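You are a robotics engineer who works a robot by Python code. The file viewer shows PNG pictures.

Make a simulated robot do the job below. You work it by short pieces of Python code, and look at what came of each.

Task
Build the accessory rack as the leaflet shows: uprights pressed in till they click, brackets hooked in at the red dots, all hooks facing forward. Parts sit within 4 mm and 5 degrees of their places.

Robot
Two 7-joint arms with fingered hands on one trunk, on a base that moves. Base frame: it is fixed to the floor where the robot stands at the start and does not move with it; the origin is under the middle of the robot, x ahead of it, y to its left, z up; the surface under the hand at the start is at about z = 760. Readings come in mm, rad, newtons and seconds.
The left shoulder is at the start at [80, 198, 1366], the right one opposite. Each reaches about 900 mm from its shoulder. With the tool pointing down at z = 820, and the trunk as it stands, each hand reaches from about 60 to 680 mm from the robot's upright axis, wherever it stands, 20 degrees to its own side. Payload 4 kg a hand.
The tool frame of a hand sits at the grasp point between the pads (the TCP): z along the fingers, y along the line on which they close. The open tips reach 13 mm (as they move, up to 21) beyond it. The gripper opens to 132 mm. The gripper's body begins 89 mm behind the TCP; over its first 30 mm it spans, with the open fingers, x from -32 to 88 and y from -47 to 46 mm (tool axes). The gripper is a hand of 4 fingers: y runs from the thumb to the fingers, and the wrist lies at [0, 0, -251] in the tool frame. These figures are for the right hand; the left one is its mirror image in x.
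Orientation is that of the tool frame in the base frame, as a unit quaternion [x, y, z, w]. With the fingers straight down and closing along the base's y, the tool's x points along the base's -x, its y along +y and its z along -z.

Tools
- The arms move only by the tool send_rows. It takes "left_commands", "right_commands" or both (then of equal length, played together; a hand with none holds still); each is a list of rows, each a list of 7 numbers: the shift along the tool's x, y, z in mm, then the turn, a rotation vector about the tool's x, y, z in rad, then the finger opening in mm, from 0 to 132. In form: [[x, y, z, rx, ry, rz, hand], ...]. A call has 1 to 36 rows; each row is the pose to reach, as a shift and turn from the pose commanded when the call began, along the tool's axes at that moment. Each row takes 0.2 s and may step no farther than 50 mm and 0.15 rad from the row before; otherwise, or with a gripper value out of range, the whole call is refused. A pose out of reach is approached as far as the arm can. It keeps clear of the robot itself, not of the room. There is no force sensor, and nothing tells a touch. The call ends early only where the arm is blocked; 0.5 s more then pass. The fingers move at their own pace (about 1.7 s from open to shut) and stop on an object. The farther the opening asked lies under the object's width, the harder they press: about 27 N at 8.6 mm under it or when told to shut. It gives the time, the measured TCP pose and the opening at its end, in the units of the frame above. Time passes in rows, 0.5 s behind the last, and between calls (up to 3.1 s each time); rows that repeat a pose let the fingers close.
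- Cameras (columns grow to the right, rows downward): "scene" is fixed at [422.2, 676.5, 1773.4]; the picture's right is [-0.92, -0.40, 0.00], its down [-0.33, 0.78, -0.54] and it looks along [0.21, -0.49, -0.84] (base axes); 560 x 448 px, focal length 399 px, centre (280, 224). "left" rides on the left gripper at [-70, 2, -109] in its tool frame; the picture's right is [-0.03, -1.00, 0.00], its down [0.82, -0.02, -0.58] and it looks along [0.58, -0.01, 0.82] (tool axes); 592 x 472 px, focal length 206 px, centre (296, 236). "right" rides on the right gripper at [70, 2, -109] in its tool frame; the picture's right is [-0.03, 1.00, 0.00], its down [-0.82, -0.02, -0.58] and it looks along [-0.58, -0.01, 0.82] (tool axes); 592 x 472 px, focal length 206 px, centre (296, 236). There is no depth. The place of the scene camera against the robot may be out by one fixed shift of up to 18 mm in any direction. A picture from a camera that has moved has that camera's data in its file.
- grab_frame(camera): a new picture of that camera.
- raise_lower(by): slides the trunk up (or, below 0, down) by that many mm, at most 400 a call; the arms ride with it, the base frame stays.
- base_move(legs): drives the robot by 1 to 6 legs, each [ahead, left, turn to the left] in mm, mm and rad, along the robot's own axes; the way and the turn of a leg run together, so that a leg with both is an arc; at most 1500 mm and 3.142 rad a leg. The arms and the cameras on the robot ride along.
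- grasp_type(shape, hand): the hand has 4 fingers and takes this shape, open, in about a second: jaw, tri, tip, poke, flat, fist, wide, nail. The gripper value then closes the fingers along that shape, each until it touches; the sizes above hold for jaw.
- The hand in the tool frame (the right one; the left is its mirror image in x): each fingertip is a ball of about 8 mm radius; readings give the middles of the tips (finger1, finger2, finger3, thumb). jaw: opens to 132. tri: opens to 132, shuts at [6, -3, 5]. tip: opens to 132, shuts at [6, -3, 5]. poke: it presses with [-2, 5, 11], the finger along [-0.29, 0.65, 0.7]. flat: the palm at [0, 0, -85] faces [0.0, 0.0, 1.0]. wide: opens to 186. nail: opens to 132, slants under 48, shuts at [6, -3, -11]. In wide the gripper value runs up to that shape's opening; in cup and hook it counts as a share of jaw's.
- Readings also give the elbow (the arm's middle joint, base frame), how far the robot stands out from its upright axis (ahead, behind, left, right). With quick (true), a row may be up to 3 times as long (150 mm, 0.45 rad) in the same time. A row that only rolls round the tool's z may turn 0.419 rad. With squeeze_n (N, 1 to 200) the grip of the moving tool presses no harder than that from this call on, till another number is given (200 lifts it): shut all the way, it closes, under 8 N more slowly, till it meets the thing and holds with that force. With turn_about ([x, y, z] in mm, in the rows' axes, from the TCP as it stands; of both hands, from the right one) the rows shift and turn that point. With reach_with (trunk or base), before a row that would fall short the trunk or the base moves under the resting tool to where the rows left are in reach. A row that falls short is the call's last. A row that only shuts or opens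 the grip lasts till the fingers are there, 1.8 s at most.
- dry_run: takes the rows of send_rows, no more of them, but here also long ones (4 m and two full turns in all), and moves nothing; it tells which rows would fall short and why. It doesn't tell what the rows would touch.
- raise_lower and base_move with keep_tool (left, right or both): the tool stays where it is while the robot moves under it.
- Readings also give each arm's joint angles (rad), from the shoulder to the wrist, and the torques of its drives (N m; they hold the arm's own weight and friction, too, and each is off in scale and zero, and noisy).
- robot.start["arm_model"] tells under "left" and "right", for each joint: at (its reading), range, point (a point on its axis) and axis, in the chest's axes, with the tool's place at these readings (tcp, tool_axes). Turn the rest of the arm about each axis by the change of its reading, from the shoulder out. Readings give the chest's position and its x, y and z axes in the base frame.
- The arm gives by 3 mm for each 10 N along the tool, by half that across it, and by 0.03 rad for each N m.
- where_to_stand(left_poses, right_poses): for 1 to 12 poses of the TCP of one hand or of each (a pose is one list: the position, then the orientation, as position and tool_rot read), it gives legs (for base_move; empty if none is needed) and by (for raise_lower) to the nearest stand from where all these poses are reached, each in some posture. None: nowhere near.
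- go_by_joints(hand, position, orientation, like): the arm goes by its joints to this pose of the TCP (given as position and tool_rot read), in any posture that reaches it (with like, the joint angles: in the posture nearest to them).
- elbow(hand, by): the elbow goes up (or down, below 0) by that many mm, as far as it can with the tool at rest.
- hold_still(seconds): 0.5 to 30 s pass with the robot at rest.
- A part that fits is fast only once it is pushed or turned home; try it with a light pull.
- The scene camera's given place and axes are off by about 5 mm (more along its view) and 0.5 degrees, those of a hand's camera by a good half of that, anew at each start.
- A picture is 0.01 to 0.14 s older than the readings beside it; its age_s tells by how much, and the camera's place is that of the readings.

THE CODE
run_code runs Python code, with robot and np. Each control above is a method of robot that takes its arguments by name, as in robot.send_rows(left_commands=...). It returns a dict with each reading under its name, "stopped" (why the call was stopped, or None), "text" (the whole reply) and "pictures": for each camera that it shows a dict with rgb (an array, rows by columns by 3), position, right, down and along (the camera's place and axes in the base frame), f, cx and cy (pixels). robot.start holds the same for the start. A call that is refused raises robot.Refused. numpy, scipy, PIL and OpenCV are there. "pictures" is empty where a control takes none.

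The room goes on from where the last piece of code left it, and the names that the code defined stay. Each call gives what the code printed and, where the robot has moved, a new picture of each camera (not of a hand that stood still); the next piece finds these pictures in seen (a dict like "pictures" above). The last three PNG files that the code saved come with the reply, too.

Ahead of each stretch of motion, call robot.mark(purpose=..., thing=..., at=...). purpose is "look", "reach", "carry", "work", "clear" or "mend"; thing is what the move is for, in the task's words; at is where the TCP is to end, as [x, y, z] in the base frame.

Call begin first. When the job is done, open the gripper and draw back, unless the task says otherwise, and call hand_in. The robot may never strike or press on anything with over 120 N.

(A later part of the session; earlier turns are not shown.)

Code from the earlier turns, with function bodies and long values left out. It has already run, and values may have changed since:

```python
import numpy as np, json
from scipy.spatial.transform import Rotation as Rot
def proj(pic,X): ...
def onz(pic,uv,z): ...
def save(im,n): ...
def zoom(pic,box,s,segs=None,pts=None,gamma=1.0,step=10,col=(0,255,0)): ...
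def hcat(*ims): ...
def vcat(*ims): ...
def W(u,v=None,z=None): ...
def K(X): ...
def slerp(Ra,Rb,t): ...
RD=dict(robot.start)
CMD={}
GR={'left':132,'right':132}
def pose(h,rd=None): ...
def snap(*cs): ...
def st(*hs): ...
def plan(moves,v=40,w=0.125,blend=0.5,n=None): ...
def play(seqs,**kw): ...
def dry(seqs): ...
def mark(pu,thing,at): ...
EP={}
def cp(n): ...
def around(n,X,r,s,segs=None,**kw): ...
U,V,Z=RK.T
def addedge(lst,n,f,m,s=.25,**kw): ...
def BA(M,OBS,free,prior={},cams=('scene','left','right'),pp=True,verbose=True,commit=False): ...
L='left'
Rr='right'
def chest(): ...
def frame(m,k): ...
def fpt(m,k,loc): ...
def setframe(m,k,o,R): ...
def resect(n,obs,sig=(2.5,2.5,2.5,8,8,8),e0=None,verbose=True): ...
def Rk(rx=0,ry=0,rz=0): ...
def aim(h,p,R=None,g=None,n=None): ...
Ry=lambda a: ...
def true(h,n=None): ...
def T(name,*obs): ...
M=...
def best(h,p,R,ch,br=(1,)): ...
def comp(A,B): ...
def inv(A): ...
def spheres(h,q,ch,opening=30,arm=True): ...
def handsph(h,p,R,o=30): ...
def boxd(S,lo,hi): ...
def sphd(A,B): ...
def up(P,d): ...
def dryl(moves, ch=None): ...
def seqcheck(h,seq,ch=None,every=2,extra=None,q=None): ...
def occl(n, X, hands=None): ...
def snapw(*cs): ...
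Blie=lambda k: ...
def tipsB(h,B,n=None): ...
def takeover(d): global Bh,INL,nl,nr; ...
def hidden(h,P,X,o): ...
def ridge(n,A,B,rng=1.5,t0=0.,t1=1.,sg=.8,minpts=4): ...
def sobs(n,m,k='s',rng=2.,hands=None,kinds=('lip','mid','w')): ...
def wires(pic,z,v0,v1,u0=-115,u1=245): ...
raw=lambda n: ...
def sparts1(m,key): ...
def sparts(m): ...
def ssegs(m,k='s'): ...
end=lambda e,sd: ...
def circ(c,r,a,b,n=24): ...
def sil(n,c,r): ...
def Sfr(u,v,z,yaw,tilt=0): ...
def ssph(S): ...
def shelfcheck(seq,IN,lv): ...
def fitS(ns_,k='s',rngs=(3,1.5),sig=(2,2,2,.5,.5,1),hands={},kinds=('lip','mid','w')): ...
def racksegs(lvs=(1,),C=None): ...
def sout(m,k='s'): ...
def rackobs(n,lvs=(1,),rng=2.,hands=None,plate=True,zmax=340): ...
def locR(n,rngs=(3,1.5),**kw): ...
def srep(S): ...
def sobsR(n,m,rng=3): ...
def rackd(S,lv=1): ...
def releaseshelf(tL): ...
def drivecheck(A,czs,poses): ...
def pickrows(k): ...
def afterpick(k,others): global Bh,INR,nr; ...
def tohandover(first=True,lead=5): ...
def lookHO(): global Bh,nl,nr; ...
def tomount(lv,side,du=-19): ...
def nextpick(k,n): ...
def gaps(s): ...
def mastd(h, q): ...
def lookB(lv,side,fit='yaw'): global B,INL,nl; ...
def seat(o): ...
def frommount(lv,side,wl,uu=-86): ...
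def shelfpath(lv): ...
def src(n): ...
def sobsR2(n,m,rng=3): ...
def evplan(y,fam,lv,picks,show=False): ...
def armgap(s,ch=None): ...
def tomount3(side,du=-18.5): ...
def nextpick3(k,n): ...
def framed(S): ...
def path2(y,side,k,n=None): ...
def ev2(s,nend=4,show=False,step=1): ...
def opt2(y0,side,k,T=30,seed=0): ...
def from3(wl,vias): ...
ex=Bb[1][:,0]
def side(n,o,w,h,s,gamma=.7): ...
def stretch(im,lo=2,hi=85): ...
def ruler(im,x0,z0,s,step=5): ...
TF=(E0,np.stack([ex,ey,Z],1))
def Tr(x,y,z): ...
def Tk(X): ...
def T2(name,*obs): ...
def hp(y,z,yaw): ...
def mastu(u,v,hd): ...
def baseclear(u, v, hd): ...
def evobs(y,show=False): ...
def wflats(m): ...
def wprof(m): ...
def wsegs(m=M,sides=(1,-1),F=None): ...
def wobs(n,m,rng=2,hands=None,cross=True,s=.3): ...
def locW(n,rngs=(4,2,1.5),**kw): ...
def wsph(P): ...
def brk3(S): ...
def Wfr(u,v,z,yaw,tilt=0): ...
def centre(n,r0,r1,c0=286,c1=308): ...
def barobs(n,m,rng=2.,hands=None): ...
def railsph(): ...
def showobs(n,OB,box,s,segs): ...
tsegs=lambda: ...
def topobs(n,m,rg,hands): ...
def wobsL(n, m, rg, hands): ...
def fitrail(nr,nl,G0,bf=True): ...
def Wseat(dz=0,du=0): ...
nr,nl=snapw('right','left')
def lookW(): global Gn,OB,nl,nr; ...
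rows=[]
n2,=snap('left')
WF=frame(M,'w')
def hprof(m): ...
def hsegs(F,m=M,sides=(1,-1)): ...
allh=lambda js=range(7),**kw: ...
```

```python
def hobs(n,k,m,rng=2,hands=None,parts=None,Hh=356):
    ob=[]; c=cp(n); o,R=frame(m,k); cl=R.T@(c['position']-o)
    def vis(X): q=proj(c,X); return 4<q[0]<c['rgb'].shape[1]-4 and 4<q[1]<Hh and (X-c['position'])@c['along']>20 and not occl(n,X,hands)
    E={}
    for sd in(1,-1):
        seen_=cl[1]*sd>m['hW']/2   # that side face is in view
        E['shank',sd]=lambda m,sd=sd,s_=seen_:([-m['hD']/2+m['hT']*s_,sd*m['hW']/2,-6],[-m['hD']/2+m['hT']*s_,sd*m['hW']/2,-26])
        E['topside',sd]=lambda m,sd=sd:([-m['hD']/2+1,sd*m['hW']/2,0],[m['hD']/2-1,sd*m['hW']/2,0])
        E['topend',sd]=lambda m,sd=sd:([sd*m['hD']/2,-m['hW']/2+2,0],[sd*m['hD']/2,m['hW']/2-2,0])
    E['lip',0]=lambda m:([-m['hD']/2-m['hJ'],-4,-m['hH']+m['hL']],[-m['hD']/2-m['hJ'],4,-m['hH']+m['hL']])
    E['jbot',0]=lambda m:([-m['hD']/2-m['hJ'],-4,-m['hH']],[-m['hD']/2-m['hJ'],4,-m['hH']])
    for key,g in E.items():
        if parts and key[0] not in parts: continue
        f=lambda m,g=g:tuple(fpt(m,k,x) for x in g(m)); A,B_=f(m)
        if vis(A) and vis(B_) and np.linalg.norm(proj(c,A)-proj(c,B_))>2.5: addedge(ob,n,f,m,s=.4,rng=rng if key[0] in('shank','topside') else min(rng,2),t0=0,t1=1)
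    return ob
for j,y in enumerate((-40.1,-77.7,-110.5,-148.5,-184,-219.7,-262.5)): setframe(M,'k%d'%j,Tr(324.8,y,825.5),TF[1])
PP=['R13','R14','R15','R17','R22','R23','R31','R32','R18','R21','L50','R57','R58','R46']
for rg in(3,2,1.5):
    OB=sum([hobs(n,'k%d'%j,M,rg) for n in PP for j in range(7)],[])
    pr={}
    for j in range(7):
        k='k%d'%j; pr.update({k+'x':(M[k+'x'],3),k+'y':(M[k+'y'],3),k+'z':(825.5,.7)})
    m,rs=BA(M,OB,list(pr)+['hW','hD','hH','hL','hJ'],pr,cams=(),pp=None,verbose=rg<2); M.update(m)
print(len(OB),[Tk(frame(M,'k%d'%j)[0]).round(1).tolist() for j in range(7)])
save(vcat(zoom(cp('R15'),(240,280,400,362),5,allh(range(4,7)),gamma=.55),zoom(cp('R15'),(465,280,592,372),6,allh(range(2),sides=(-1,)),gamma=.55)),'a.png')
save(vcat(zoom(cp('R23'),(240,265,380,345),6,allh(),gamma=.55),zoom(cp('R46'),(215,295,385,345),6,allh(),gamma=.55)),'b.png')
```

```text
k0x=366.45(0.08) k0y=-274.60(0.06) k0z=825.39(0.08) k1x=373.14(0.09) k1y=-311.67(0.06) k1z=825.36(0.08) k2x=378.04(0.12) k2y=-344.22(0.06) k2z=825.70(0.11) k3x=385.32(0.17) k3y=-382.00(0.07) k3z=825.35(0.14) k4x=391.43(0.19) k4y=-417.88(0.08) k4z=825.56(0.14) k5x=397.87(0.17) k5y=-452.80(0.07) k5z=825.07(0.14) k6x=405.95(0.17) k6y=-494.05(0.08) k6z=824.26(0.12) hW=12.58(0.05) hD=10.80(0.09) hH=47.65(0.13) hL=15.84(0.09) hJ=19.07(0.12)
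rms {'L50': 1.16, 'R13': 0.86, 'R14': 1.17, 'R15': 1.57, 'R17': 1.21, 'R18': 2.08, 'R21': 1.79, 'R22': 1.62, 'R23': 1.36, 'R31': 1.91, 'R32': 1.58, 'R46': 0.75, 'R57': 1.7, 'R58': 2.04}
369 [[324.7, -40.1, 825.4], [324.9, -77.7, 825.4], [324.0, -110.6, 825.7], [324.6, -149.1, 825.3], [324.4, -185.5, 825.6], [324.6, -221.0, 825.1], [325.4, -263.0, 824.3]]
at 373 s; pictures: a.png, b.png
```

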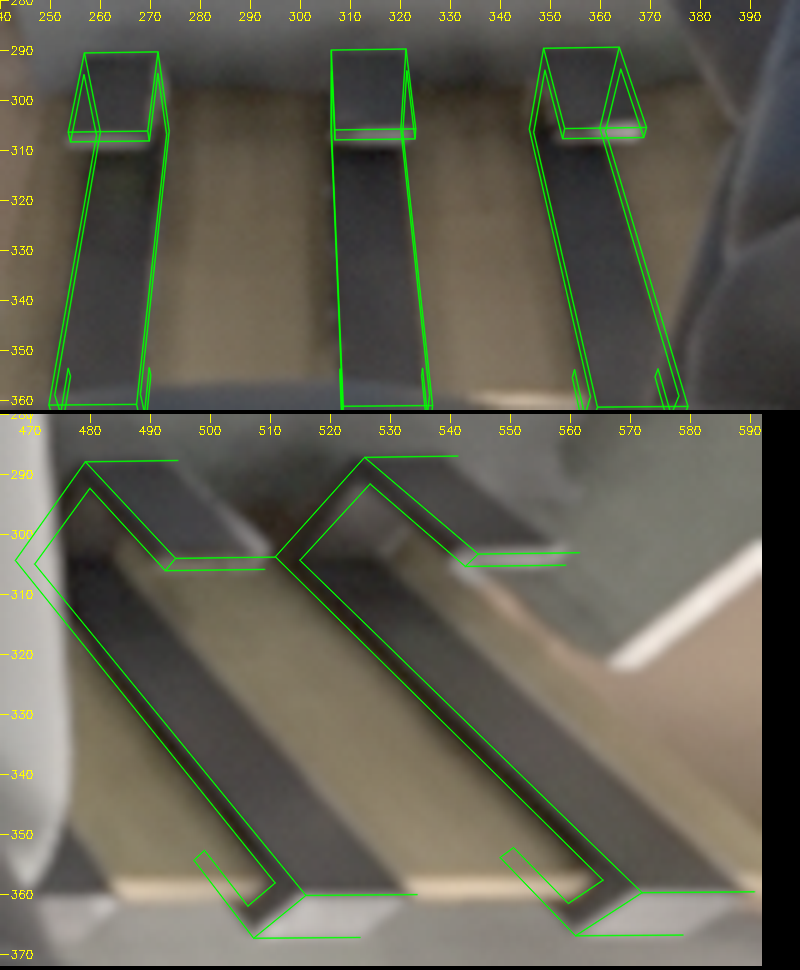

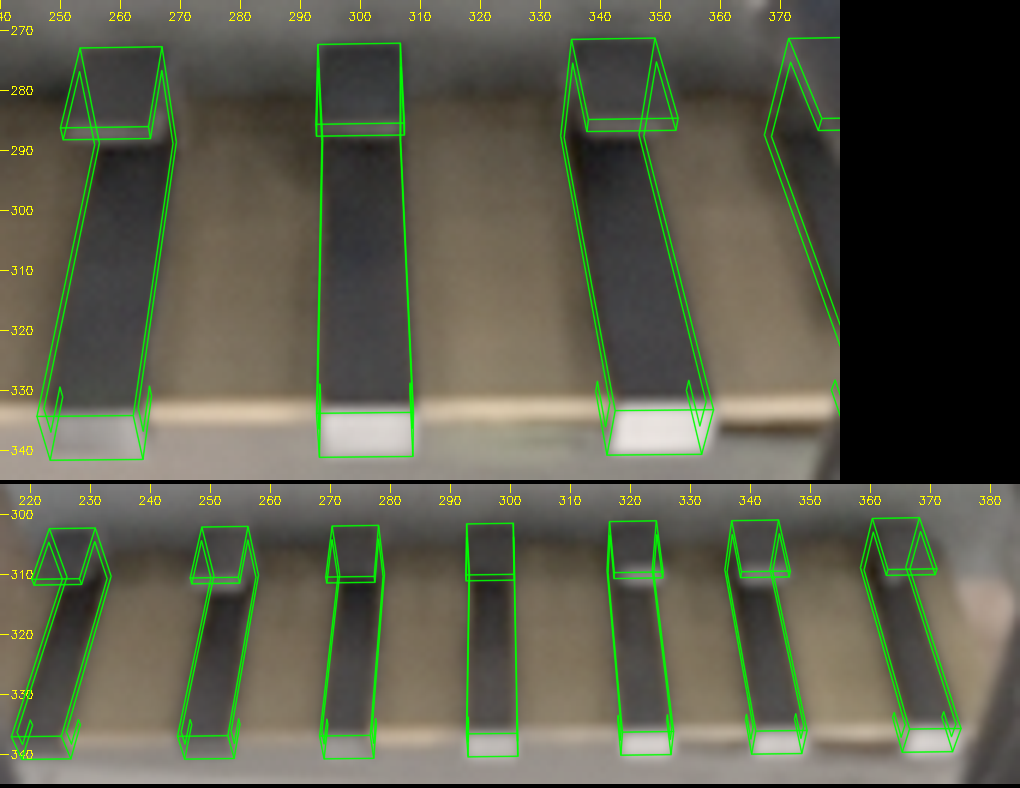

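```python
M.update(hW=12.2,hD=10.6,hL=15.3,hJ=18.8)
for j in range(7):
    y=Tk(frame(M,'k%d'%j)[0])[1]; setframe(M,'k%d'%j,Tr(324.7,y,825.4),TF[1])
HYs=[Tk(frame(M,'k%d'%j)[0])[1] for j in range(7)]
def hpick(js):
    y=np.mean([HYs[j] for j in js])-(18 if len(js)==1 else 0); return Tr(324.7,y,825.4+.6),TF[1]@Rk().T@Ry(90)
def roomd(S): return min(boxd(S,[455,-502,803],[600,900,832]),boxd(S,[512,-1500,0],[700,-470,2500]),boxd(S,[560,-500,0],[700,900,2500]))
def toboard(js,hz=24):
    a=CMD[Rr]; P=hpick(js); k=K(a[0]); kp=K(P[0]); p=a[0].copy(); p[2]=pose(Rr)[0][2]
    first=[((a[0]+p)/2,a[1],24),(p,a[1],24),(p,a[1],24)]; CMD[Rr]=(p,a[1]); g=GR[Rr]; GR[Rr]=24
    vm=np.clip(k[1],-10,40)
    s=plan({Rr:[(p+Z*32,a[1]),(W(-45,vm,1165),a[1]),(W(75,vm-25,1160),slerp(a[1],P[1],.2)),(W(kp[0]-45,kp[1]+45,930),slerp(a[1],P[1],.9)),up(P,hz)]})[Rr]; CMD[Rr]=a; GR[Rr]=g
    return {Rr:first+s}
s=toboard([6]); r=dry(s); seqcheck(Rr,s[Rr],every=2)
print([round(roomd(spheres(Rr,best(Rr,*P[:2],chest())[0],chest(),24))) for P in s[Rr]], round(roomd(handsph(Rr,*hpick([6]),24)),1))
for js in([6],[5,4],[3,2],[1,0]): print(js,best(Rr,*hpick(js),chest()),round(roomd(handsph(Rr,*hpick(js),24)),1))
r=dryl({Rr:[(p,R,24) for p,R,g in s[Rr][3::3]]+[(*up(hpick([6]),24),24),(*hpick([6]),24),(*up(hpick([6]),40),24),(*up(hpick([1,0]),40),24),(*hpick([1,0]),24)]})
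```

```text
28 rows: every row is in reach
right fingertips at the last pose, as now bent (base frame): [[647.0, -587.0, 846.0], [653.0, -551.0, 846.0], [667.0, -553.0, 847.0], [660.0, -590.0, 845.0]]
1 [-112.    3. 1092.] [-0.4   0.46  0.89  0.55  2.19  2.46  0.65] m 0.40 frame 43 low 1079
3 [-112.    3. 1094.] [-0.4   0.46  0.9   0.54  2.19  2.46  0.65] m 0.40 frame 43 low 1081
5 [ -98.    3. 1134.] [-0.38  0.48  1.1   0.32  2.19  2.46  0.63] m 0.28 frame 47 low 1121
7 [ -27.   -1. 1163.] [-0.25  0.52  1.11  0.33  2.09  2.59  0.39] m 0.27 frame 27 low 1149
9 [  47.  -20. 1159.] [-0.11  0.48  1.15  0.33  2.09  2.59  0.23] m 0.27 frame 26 low 1146
11 [ 102.  -64. 1139.] [0.02 0.3  1.27 0.39 2.09 2.59 0.09] m 0.28 frame 48 low 1125
13 [ 141. -124. 1107.] [ 0.14  0.04  1.38  0.53  2.09  2.58 -0.05] m 0.27 frame 71 low 1094
15 [ 181. -185. 1076.] [ 0.28 -0.13  1.37  0.72  2.09  2.58 -0.21] m 0.28 frame 106 low 1062
17 [ 220. -246. 1044.] [ 0.45 -0.21  1.24  0.92  2.09  2.58 -0.38] m 0.29 frame 159 low 1031
19 [ 260. -308. 1012.] [ 0.62 -0.25  1.19  0.95  2.2   2.44 -0.47] m 0.42 frame 213 low 999
21 [ 300. -369.  981.] [ 0.79 -0.21  1.08  0.97  2.28  2.33 -0.57] m 0.53 frame 245 low 968
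23 [ 339. -430.  949.] [ 0.96  0.    0.67  1.16  2.28  2.33 -0.75] m 0.54 frame 268 low 936
25 [ 377. -480.  905.] [ 1.08  0.2   0.39  1.12  2.41  2.12 -0.76] m 0.45 frame 284 low 892
27 [ 405. -508.  856.] [ 1.15  0.4   0.17  0.96  2.55  1.86 -0.7 ] m 0.31 frame 299 low 843
28 [ 408. -512.  850.] [ 1.16  0.36  0.33  0.78  2.59  1.77 -0.67] m 0.27 frame 303 low 837
[521, 521, 521, 521, 521, 518, 510, 489, 452, 422, 398, 378, 358, 338, 318, 298, 278, 258, 237, 207, 174, 143, 115, 92, 73, 46, 29, 22] 6.1
[6] (array([ 1.16,  0.46,  0.13,  0.82,  2.63,  1.69, -0.63]), np.float64(0.23561083463148957)) 6.1
[5, 4] (array([ 1.  ,  0.42,  0.18,  0.8 ,  2.63,  1.69, -0.47]), np.float64(0.23552534449736173)) 13.2
[3, 2] (array([ 0.85,  0.54, -0.01,  0.88,  2.63,  1.69, -0.33]), np.float64(0.2354019032248731)) 24.4
[1, 0] (array([ 0.72,  0.68, -0.12,  0.78,  2.66,  1.61, -0.16]), np.float64(0.20156545244637147)) 35.9
every row is in reach
right fingertips at the last pose, as now bent (base frame): [[685.0, -368.0, 822.0], [692.0, -332.0, 822.0], [705.0, -335.0, 823.0], [698.0, -371.0, 821.0]]
at 373 s; pictures: scene
```

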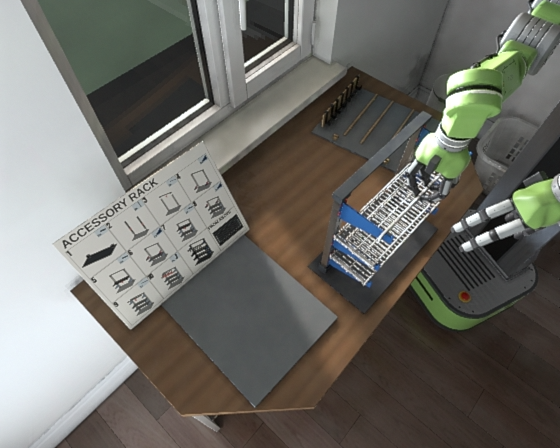

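```python
s={Rr:[(p,R,21) for p,R,g in s[Rr]]}
mark('clear','hook rail',s[Rr][5][0]); 
mark('reach','hook',hpick([6])[0]); play(s,squeeze_n=200); st(Rr)
pl_=nl; nr,nl,ns=snapw('right','left','scene'); EP[nl]=EP[pl_].copy()
save(hcat(zoom(cp(nr),(235,100,365,330),4,gamma=.6),zoom(cp(nr),(235,100,365,330),4,allh(sides=(-1,)),gamma=.6)),'a.png')
save(zoom(cp(nl),(190,190,440,360),5,tsegs()+wsegs(sides=(1,))),'b.png')
```

```text
right at [ 409.58 -512.38  851.1 ] -cmd [ 1.2  -0.48  1.1 ] rot-cmd [-0.2   0.11  0.03] w 20.9 q [ 1.16  0.24  0.72  0.43  2.64  1.66 -0.62]
at 380 s; pictures: scene, right, a.png, b.png
```

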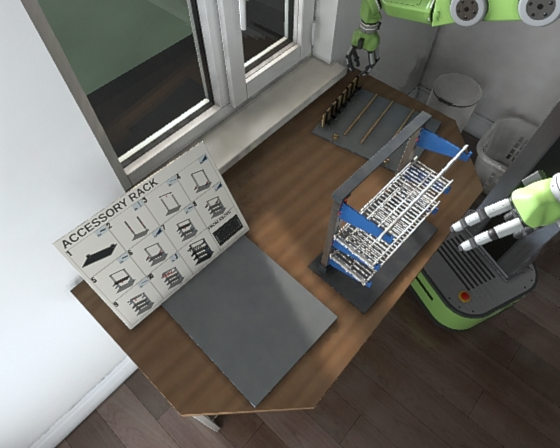

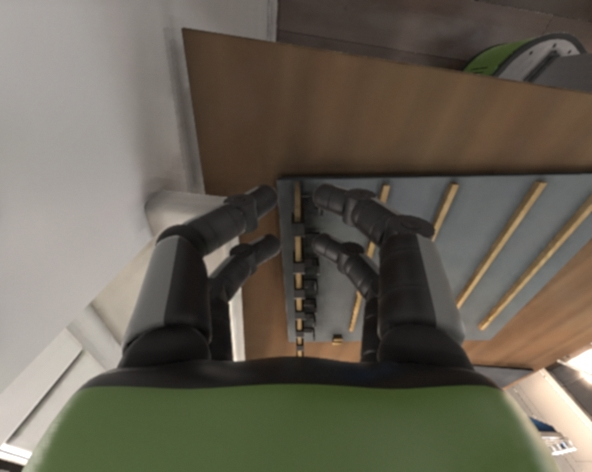

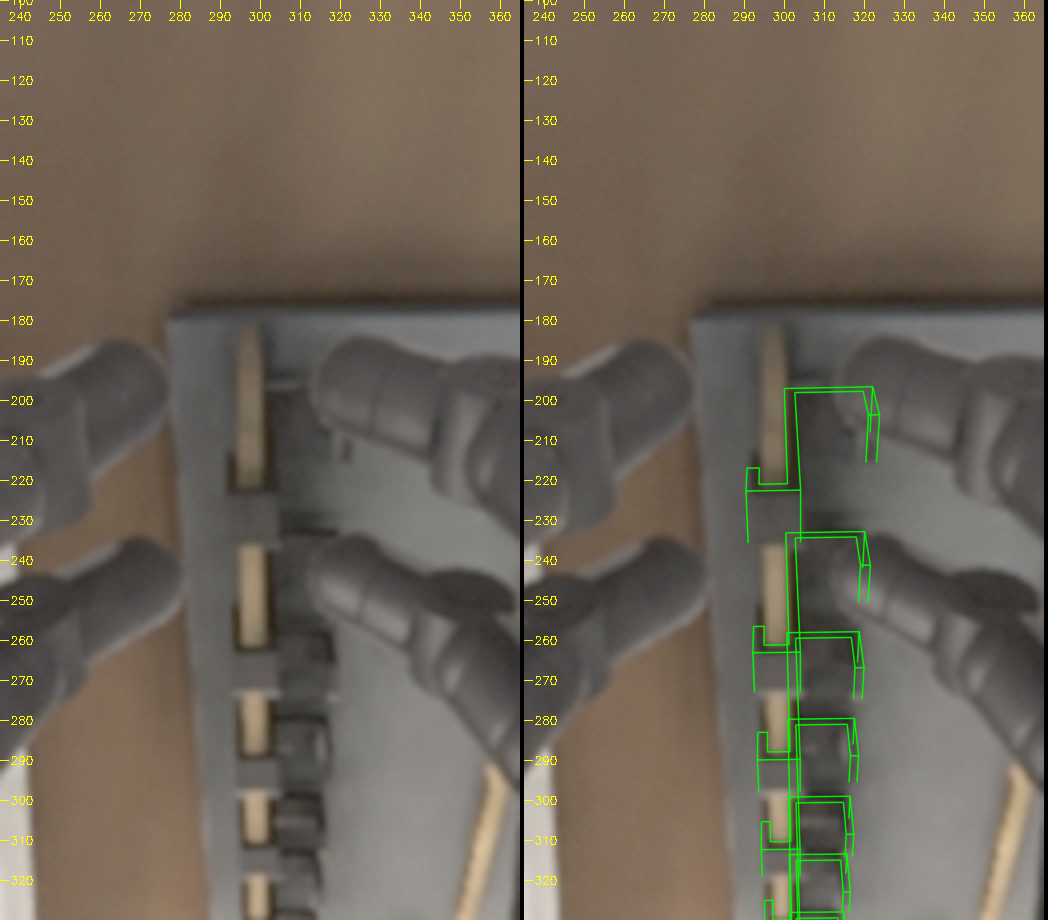

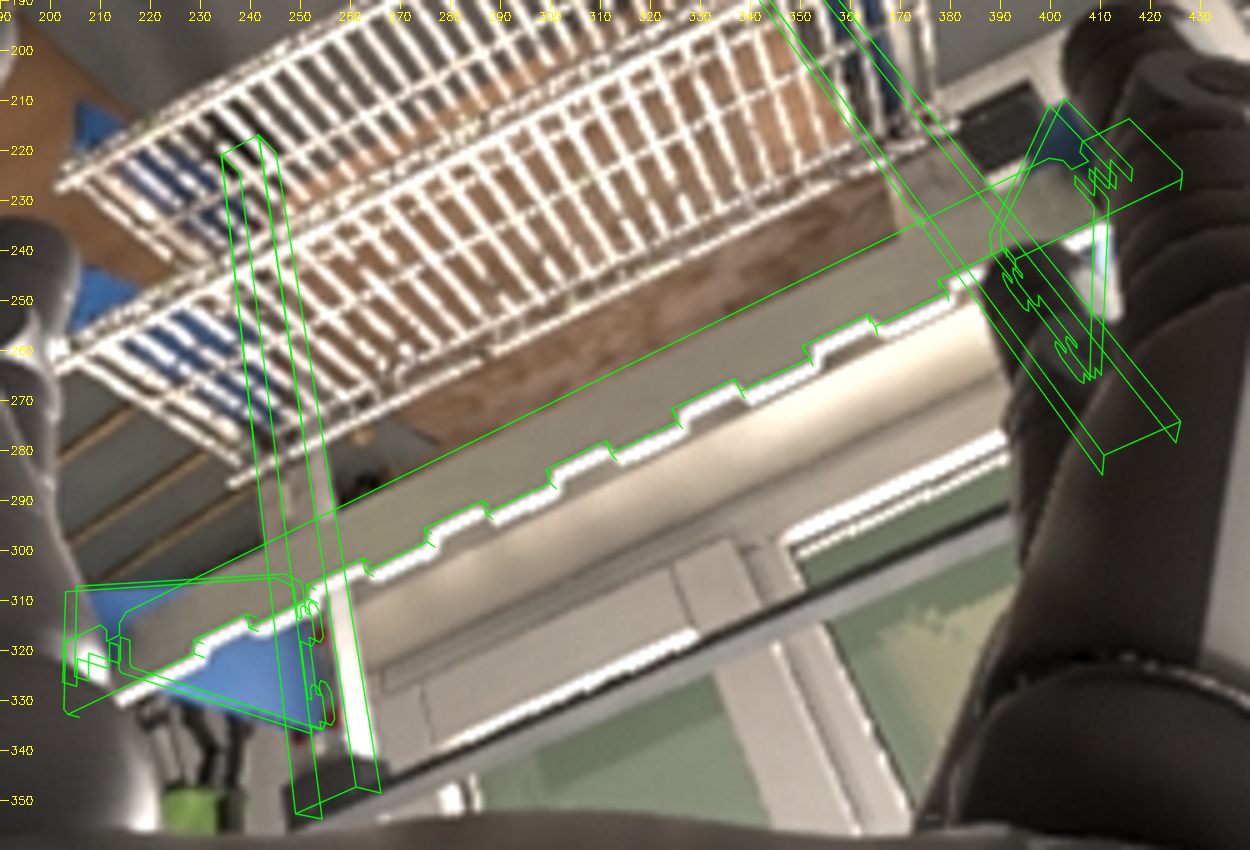

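```python
def stz(n,box,s,segs=None,lo=1,hi=97):
    p=dict(cp(n)); x0,y0,x1,y1=box; sub=p['rgb'][y0:y1,x0:x1]; a,b=np.percentile(sub,[lo,hi]); p['rgb']=(255*np.clip((p['rgb']-a)/(b-a),0,1)**.75).astype(np.uint8); return zoom(p,box,s,segs)
M.update(hB=14.,hD=10.)
M.update(zb=822.9,xb=324.7,tb=4.)
def boardobs(n,m,js,rng=2):
    # the bright top of the board between the hooks, and the hooks' top edges against it
    ob=[]; c=cp(n); ys=[-18.]+[HYs[j] for j in js]+[-283.]
    for i in range(len(ys)-1):
        y1=ys[i]-(16 if i else 2); y0=ys[i+1]+(8 if i<len(ys)-2 else 2)
        if y1-y0<5: continue
        for sd in(1,-1):
            f=lambda m,y0=y0,y1=y1,sd=sd:(Tr(m['xb']+sd*m['tb']/2,y0,m['zb']),Tr(m['xb']+sd*m['tb']/2,y1,m['zb'])); A,B_=f(m)
            if all(4<proj(c,X)[1]<350 for X in(A,B_)): addedge(ob,n,f,m,s=.3,rng=rng,pol=sd,t0=0,t1=1) if (proj(c,A+ex)-proj(c,A))@np.array([-(proj(c,B_)-proj(c,A))[1],(proj(c,B_)-proj(c,A))[0]])<0 else addedge(ob,n,f,m,s=.3,rng=rng,pol=-sd,t0=0,t1=1)
    for j in js:
        f=lambda m,j=j:(fpt(m,'k%d'%j,[-1.5,m['hW']/2,0]),fpt(m,'k%d'%j,[1.5,m['hW']/2,0]))
        if 4<proj(c,f(m)[0])[1]<350: addedge(ob,n,f,m,s=.4,rng=rng,pol=1 if proj(c,f(m)[1])[0]>proj(c,f(m)[0])[0] else -1,t0=0,t1=1,minpts=2)
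    return ob
def locH(n,js):
    for rg in(3,2,1.5): ob=boardobs(n,M,js,rg); r=resect(n,ob,sig=(2,2,.8,3,3,3),verbose=rg<2)
    return ob
OB=locH(nr,range(7))
save(hcat(stz(nr,(282,178,330,275),11),stz(nr,(282,178,330,275),11,allh(sides=(-1,)))),'a.png')
G_=comp(inv(hpick([6])),true(Rr)); print(Tk(true(Rr)[0]),Tk(hpick([6])[0]),np.degrees(Rot.from_matrix(G_[1]).as_rotvec()))
print('sill corner',K(onz(cp(nr),(146,207),831)),K(onz(cp(nr),(160,191),831)),K(onz(cp(nr),(243,330),831)))
save(zoom(cp(nr),(130,170,290,360),4,[(W(457,-500,831),W(457,-200,831)),(W(457,-500,831),W(520,-500,831))],gamma=.8),'b.png')
```

```text
R66 shift [ 0.6  -1.37  0.56] rot [3.07 0.43 1.77] sd [0.48 0.52 0.64 2.1  2.91 1.34] rms 1.24 n 15
[ 325.92 -281.88  852.18] [ 324.7  -281.04  826.  ] [-0.09 -0.05 -0.14]
sill corner [ 515.88 -499.99  831.  ] [ 503.36 -514.19  831.  ] [ 446.   -352.25  831.  ]
at 380 s; pictures: a.png, b.png
```

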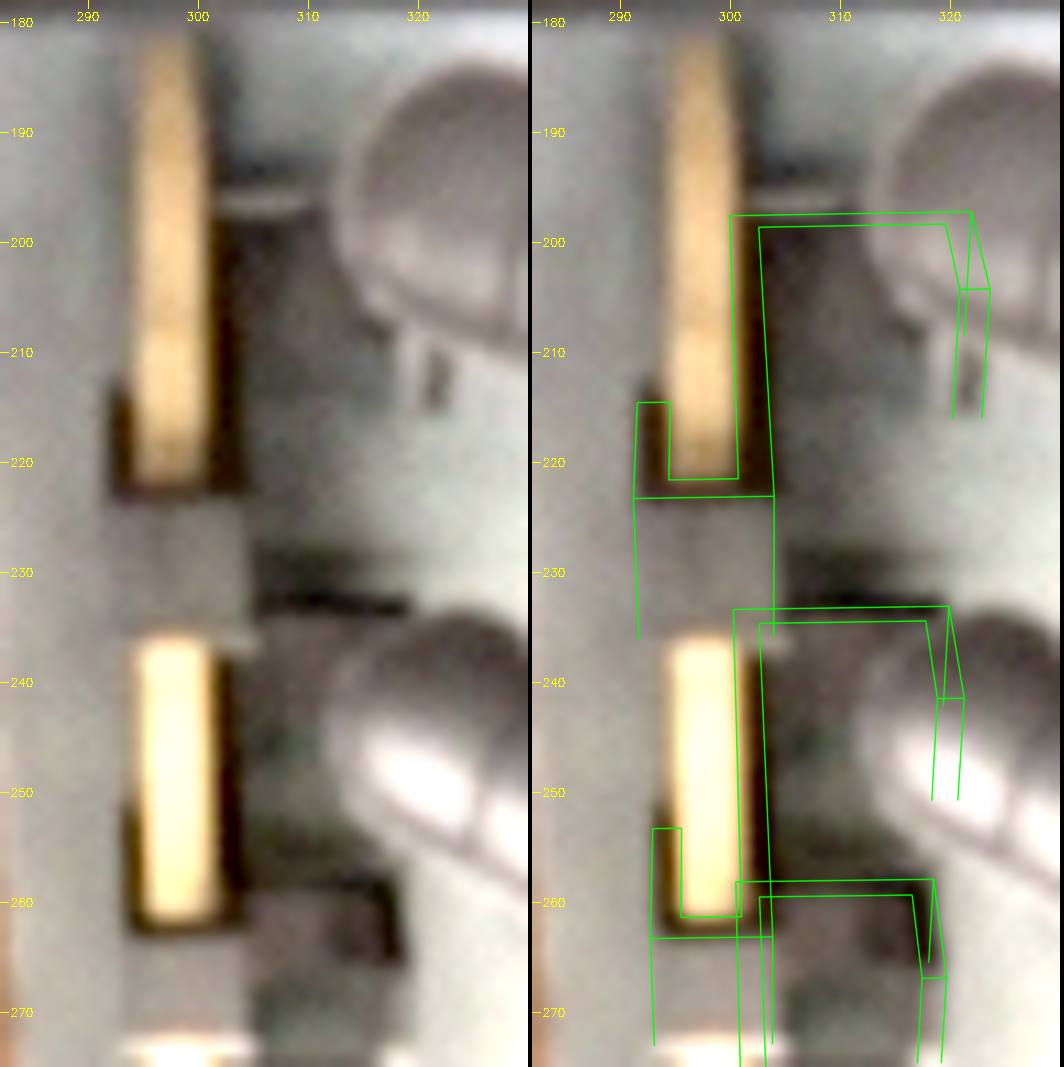

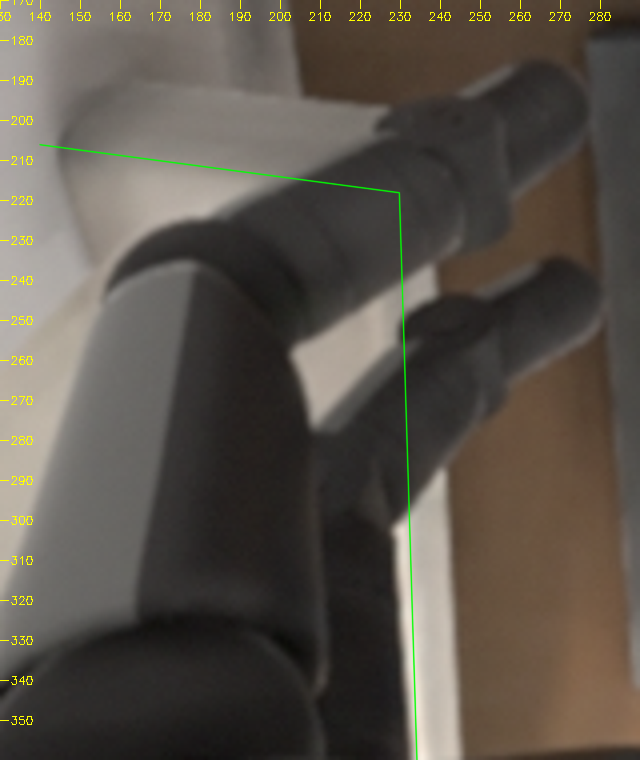

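```python
M.update(hB=15.5,hD=9.9,hT=2.4)
def hpick(js):
    y=np.mean([HYs[j] for j in js])-(18 if len(js)==1 else 0); return Tr(324.7,y,824.6),TF[1]@Rk().T@Ry(90)
def pinch(js,g=5):
    a=CMD[Rr]; p,R,_=aim(Rr,*hpick(js))
    play({Rr:[(a[0]+(p-a[0])*[tx,tx,t],slerp(a[1],R,tx),21) for tx,t in((.6,.2),(1,.55),(1,.86),(1,1))]+[(p,R,g)]*3}); st(Rr); print(RD['right_fingertips'])
pinch([6]); pr_=nr; nr,=snapw('right'); EP[nr]=EP[pr_].copy(); locH(nr,range(7)); print(Tk(true(Rr)[0]))
save(hcat(stz(nr,(262,178,335,300),8),stz(nr,(262,178,335,300),8,allh(sides=(-1,)))),'a.png')
```

```text
right at [ 408.16 -509.07  822.3 ] -cmd [ 1.12  2.22 -0.12] rot-cmd [-0.17  0.21  0.17] w 4.6 q [ 1.15  0.3   0.61  0.4   2.68  1.56 -0.57]
[[18.4, 9.9, 5.1], [-18.0, 12.3, 6.2], [-18.0, -12.2, 6.8], [18.6, -10.2, 5.1]]
R67 shift [ 0.93 -1.22  0.73] rot [3.67 0.47 1.06] sd [0.43 0.55 0.62 2.23 2.94 1.66] rms 1.37 n 12
[ 325.04 -279.21  824.26]
at 383 s; pictures: scene, right, a.png
```

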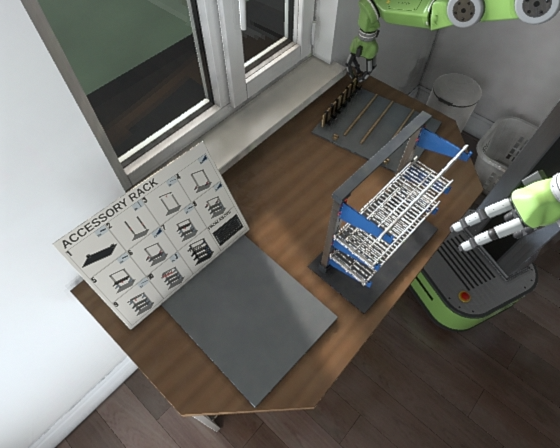

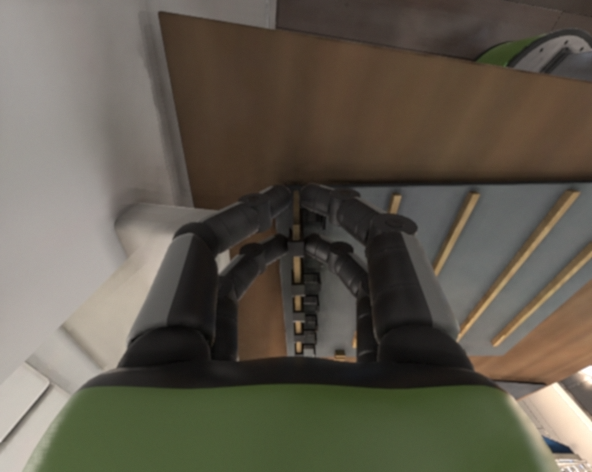

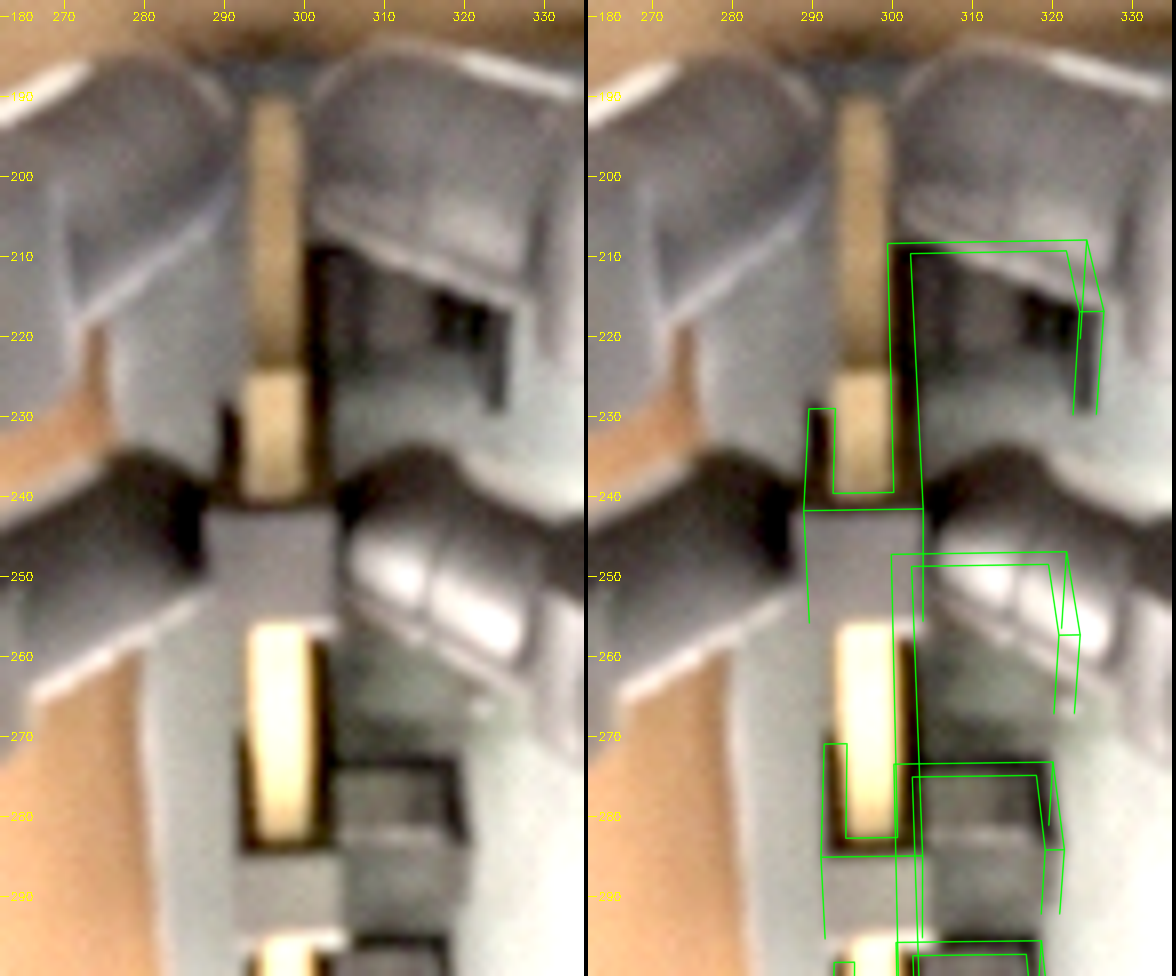

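```python
INH={6:comp(inv(true(Rr)),frame(M,'k6'))}; K0={j:frame(M,'k%d'%j) for j in range(7)}
mark('carry','hook',W(-112,95,1097)); a=CMD[Rr]
play({Rr:[(a[0]+Z*d-ex*e,a[1],5) for d,e in((3,0),(10,0),(20,0),(34,1.5))]}); st(Rr); print(RD['right_fingertips'])
nr,ns=snapw('right','scene'); setframe(M,'k6',*comp(true(Rr),INH[6]))
save(hcat(stz(nr,(262,178,335,300),8),stz(nr,(262,178,335,300),8,allh([6],sides=(-1,)))),'a.png')
save(around(ns,frame(M,'k6')[0],25,12,allh([6],sides=(1,)),gamma=.6),'b.png')
```

```text
right at [ 404.78 -510.3   857.4 ] -cmd [-0.78  1.25  0.98] rot-cmd [-0.12  0.05  0.17] w 3.8 q [ 1.15  0.2   0.76  0.45  2.63  1.69 -0.63]
[[18.1, 11.3, 4.4], [-18.3, 11.0, 6.1], [-18.0, -12.2, 6.8], [18.6, -10.2, 5.1]]
at 384 s; pictures: scene, right, a.png, b.png
```

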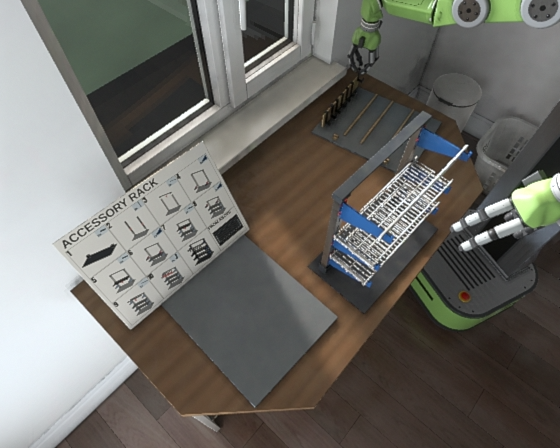

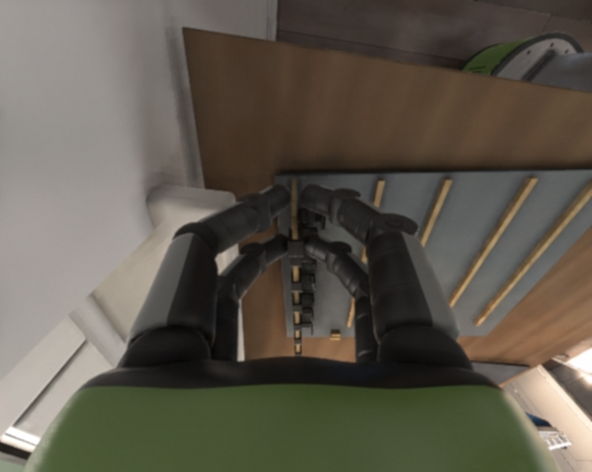

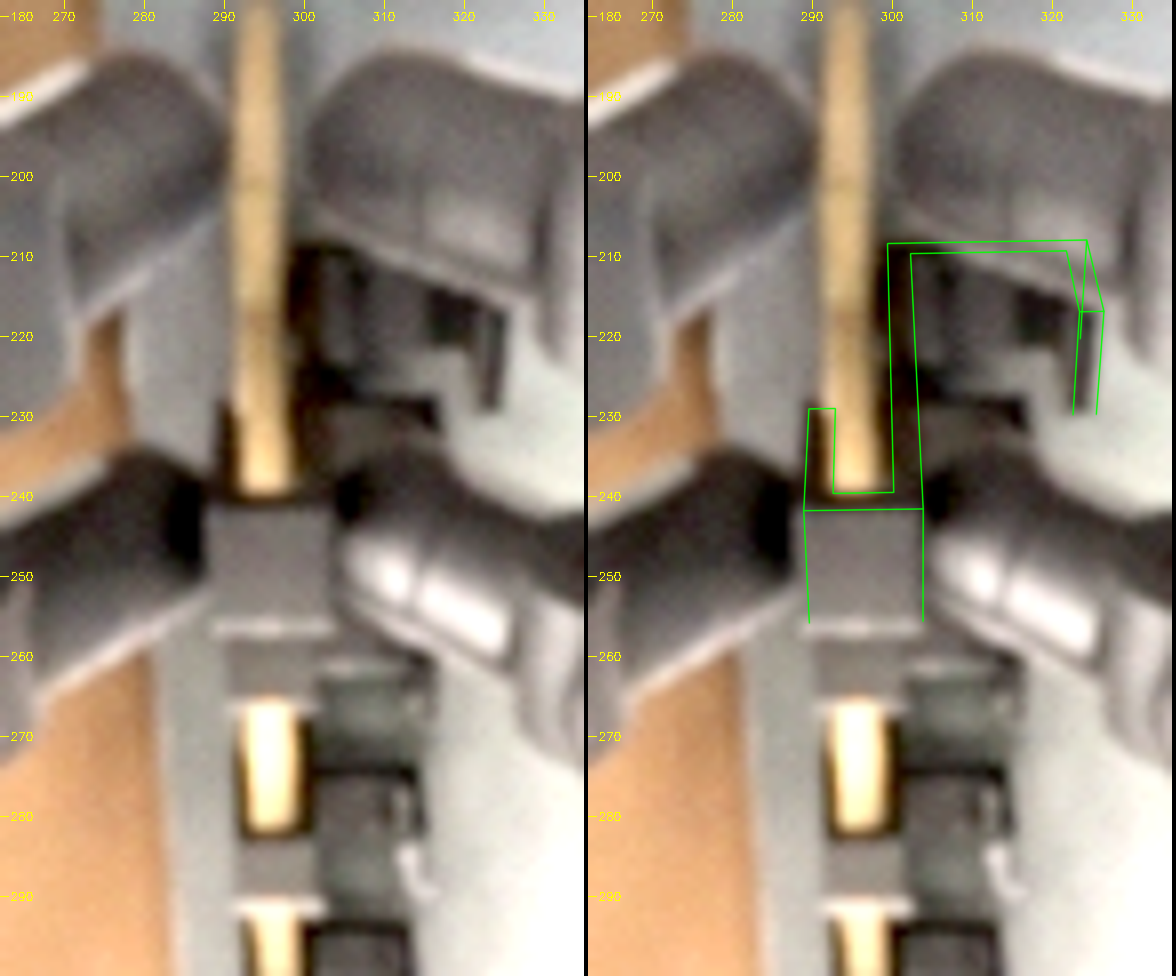

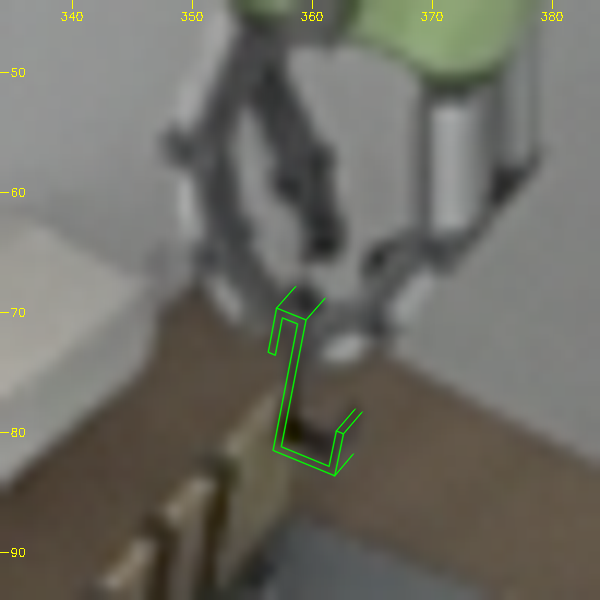

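```python
HS=np.array([[-3.7,y,z,4] for z in(-5,-15,-25,-35,-44) for y in(-3,3)]+[[x,y,z,4] for x,z in((-13,-44),(-21,-44),(-21,-35),(3,-12)) for y in(-3,3)],float)
def hsph(P):
    out=[]
    for j,I in INH.items(): o,R=comp(P[:2],I); out.append(np.c_[o+HS[:,:3]@R.T,HS[:,3]])
    return np.vstack(out)
def Hseat(i,du=0,dz=0):
    # hook pose in notch i (-3..3), J toward the robot
    o,R=WF; return o+R@[i*M['wP'],0,-M['wD']+M['hT']]+U*du+Z*dz,Rk(0,0,0)
def hmean(Fs):
    return np.mean([F[0] for F in Fs],0),Rot.from_matrix([F[1] for F in Fs]).mean().as_matrix()
def Rfor(idx,du=0,dz=0): return comp(hmean([Hseat(i,du,dz) for i in idx]),inv(hmean(list(INH.values()))))
def torail(idx,vx=None):
    a=CMD[Rr]; P=Rfor(idx,-5,19); k=K(P[0]); k0=K(a[0]); vx=vx if vx is not None else np.clip(k[1],45,70)
    return plan({Rr:[(a[0]-ex*22+Z*45,a[1]),(W(150,vx-75,1165),slerp(a[1],P[1],.7)),(W(50,vx-5,1196),P[1]),(W(-50,vx,1194),P[1]),(W(k[0]-9,k[1],1172),P[1]),(P[0]+Z*14-U*2,P[1]),P]},v=38)
def chk(s):
    ch=chest(); SLn=spheres(L,np.array(RD['left_joint angles']),ch,132); rs_=[best(Rr,*P[:2],ch) for P in s[Rr]]
    print('margin',[round(float(r_[1]),2) for r_ in rs_]); print('hook-frame',[round(framed(hsph(P))) for P in s[Rr]]); print('hook-rail',[round(boxd(hsph(P),[-114.4,-168,1077],[-110.2,168,1099.5])) for P in s[Rr]][-8:])
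    print('left',[round(sphd(SLn,spheres(Rr,r_[0],ch,5))) for r_ in rs_ if r_[0] is not None][-10:],'room',min(round(roomd(handsph(Rr,*P))) for P in s[Rr]))
s=torail([3]); r=dry(s); chk(s); print([K(P[0]).round().tolist() for P in s[Rr][-10:]])
```

```text
30 rows: every row is in reach
right fingertips at the last pose, as now bent (base frame): [[354.0, 169.0, 1110.0], [366.0, 203.0, 1109.0], [388.0, 195.0, 1109.0], [373.0, 161.0, 1110.0]]
margin [0.35, 0.45, 0.51, 0.54, 0.54, 0.54, 0.54, 0.48, 0.43, 0.42, 0.37, 0.32, 0.3, 0.31, 0.33, 0.3, 0.3, 0.3, 0.3, 0.3, 0.3, 0.3, 0.3, 0.3, 0.3, 0.4, 0.41, 0.45, 0.38, 0.41]
hook-frame [490, 480, 455, 424, 393, 364, 335, 307, 280, 254, 231, 211, 194, 180, 167, 151, 136, 120, 101, 77, 51, 30, 26, 27, 47, 77, 107, 106, 102, 101]
hook-rail [119, 88, 59, 38, 27, 8, 4, 1]
left [245, 221, 188, 154, 119, 85, 52, 37, 36, 37] room 47
[[88.0, 39.0, 1184.0], [57.0, 55.0, 1191.0], [23.0, 65.0, 1195.0], [-14.0, 68.0, 1195.0], [-50.0, 73.0, 1191.0], [-84.0, 82.0, 1184.0], [-116.0, 94.0, 1173.0], [-122.0, 97.0, 1144.0], [-118.0, 97.0, 1122.0], [-117.0, 97.0, 1115.0]]
at 384 s; pictures: scene
```

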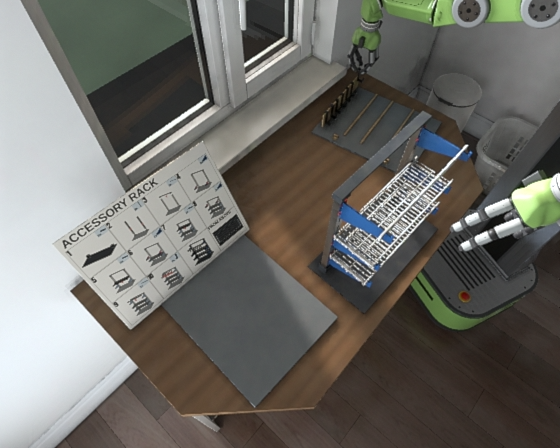

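```python
play(s); st(Rr); print(RD['right_fingertips'])
pl_=nl; nr,nl,ns=snapw('right','left','scene'); EP[nl]=EP[pl_].copy(); setframe(M,'w',*WF)
def sethooks():
    for j,I in INH.items(): setframe(M,'k%d'%j,*comp(true(Rr),I))
sethooks(); print(K(frame(M,'k6')[0]))
save(hcat(stz(nr,(262,178,335,320),7),stz(nr,(262,178,335,320),7,allh([6],sides=(-1,))+wsegs())),'a.png')
save(hcat(zoom(cp(nl),(330,195,415,290),8),zoom(cp(nl),(330,195,415,290),8,allh([6])+wsegs(sides=(1,)))),'b.png')
```

```text
right at [-120.33   94.29 1116.5 ] -cmd [-2.94 -3.03  1.44] rot-cmd [ 0.03 -0.15  0.01] w 4.5 q [-0.42  1.16  0.11  0.49  2.38  2.18  0.86]
[[18.1, 11.3, 4.4], [-17.5, 10.8, 4.3], [-18.1, -11.0, 5.0], [18.6, -10.2, 5.1]]
[-119.72  111.11 1117.46]
at 391 s; pictures: scene, right, a.png, b.png
```

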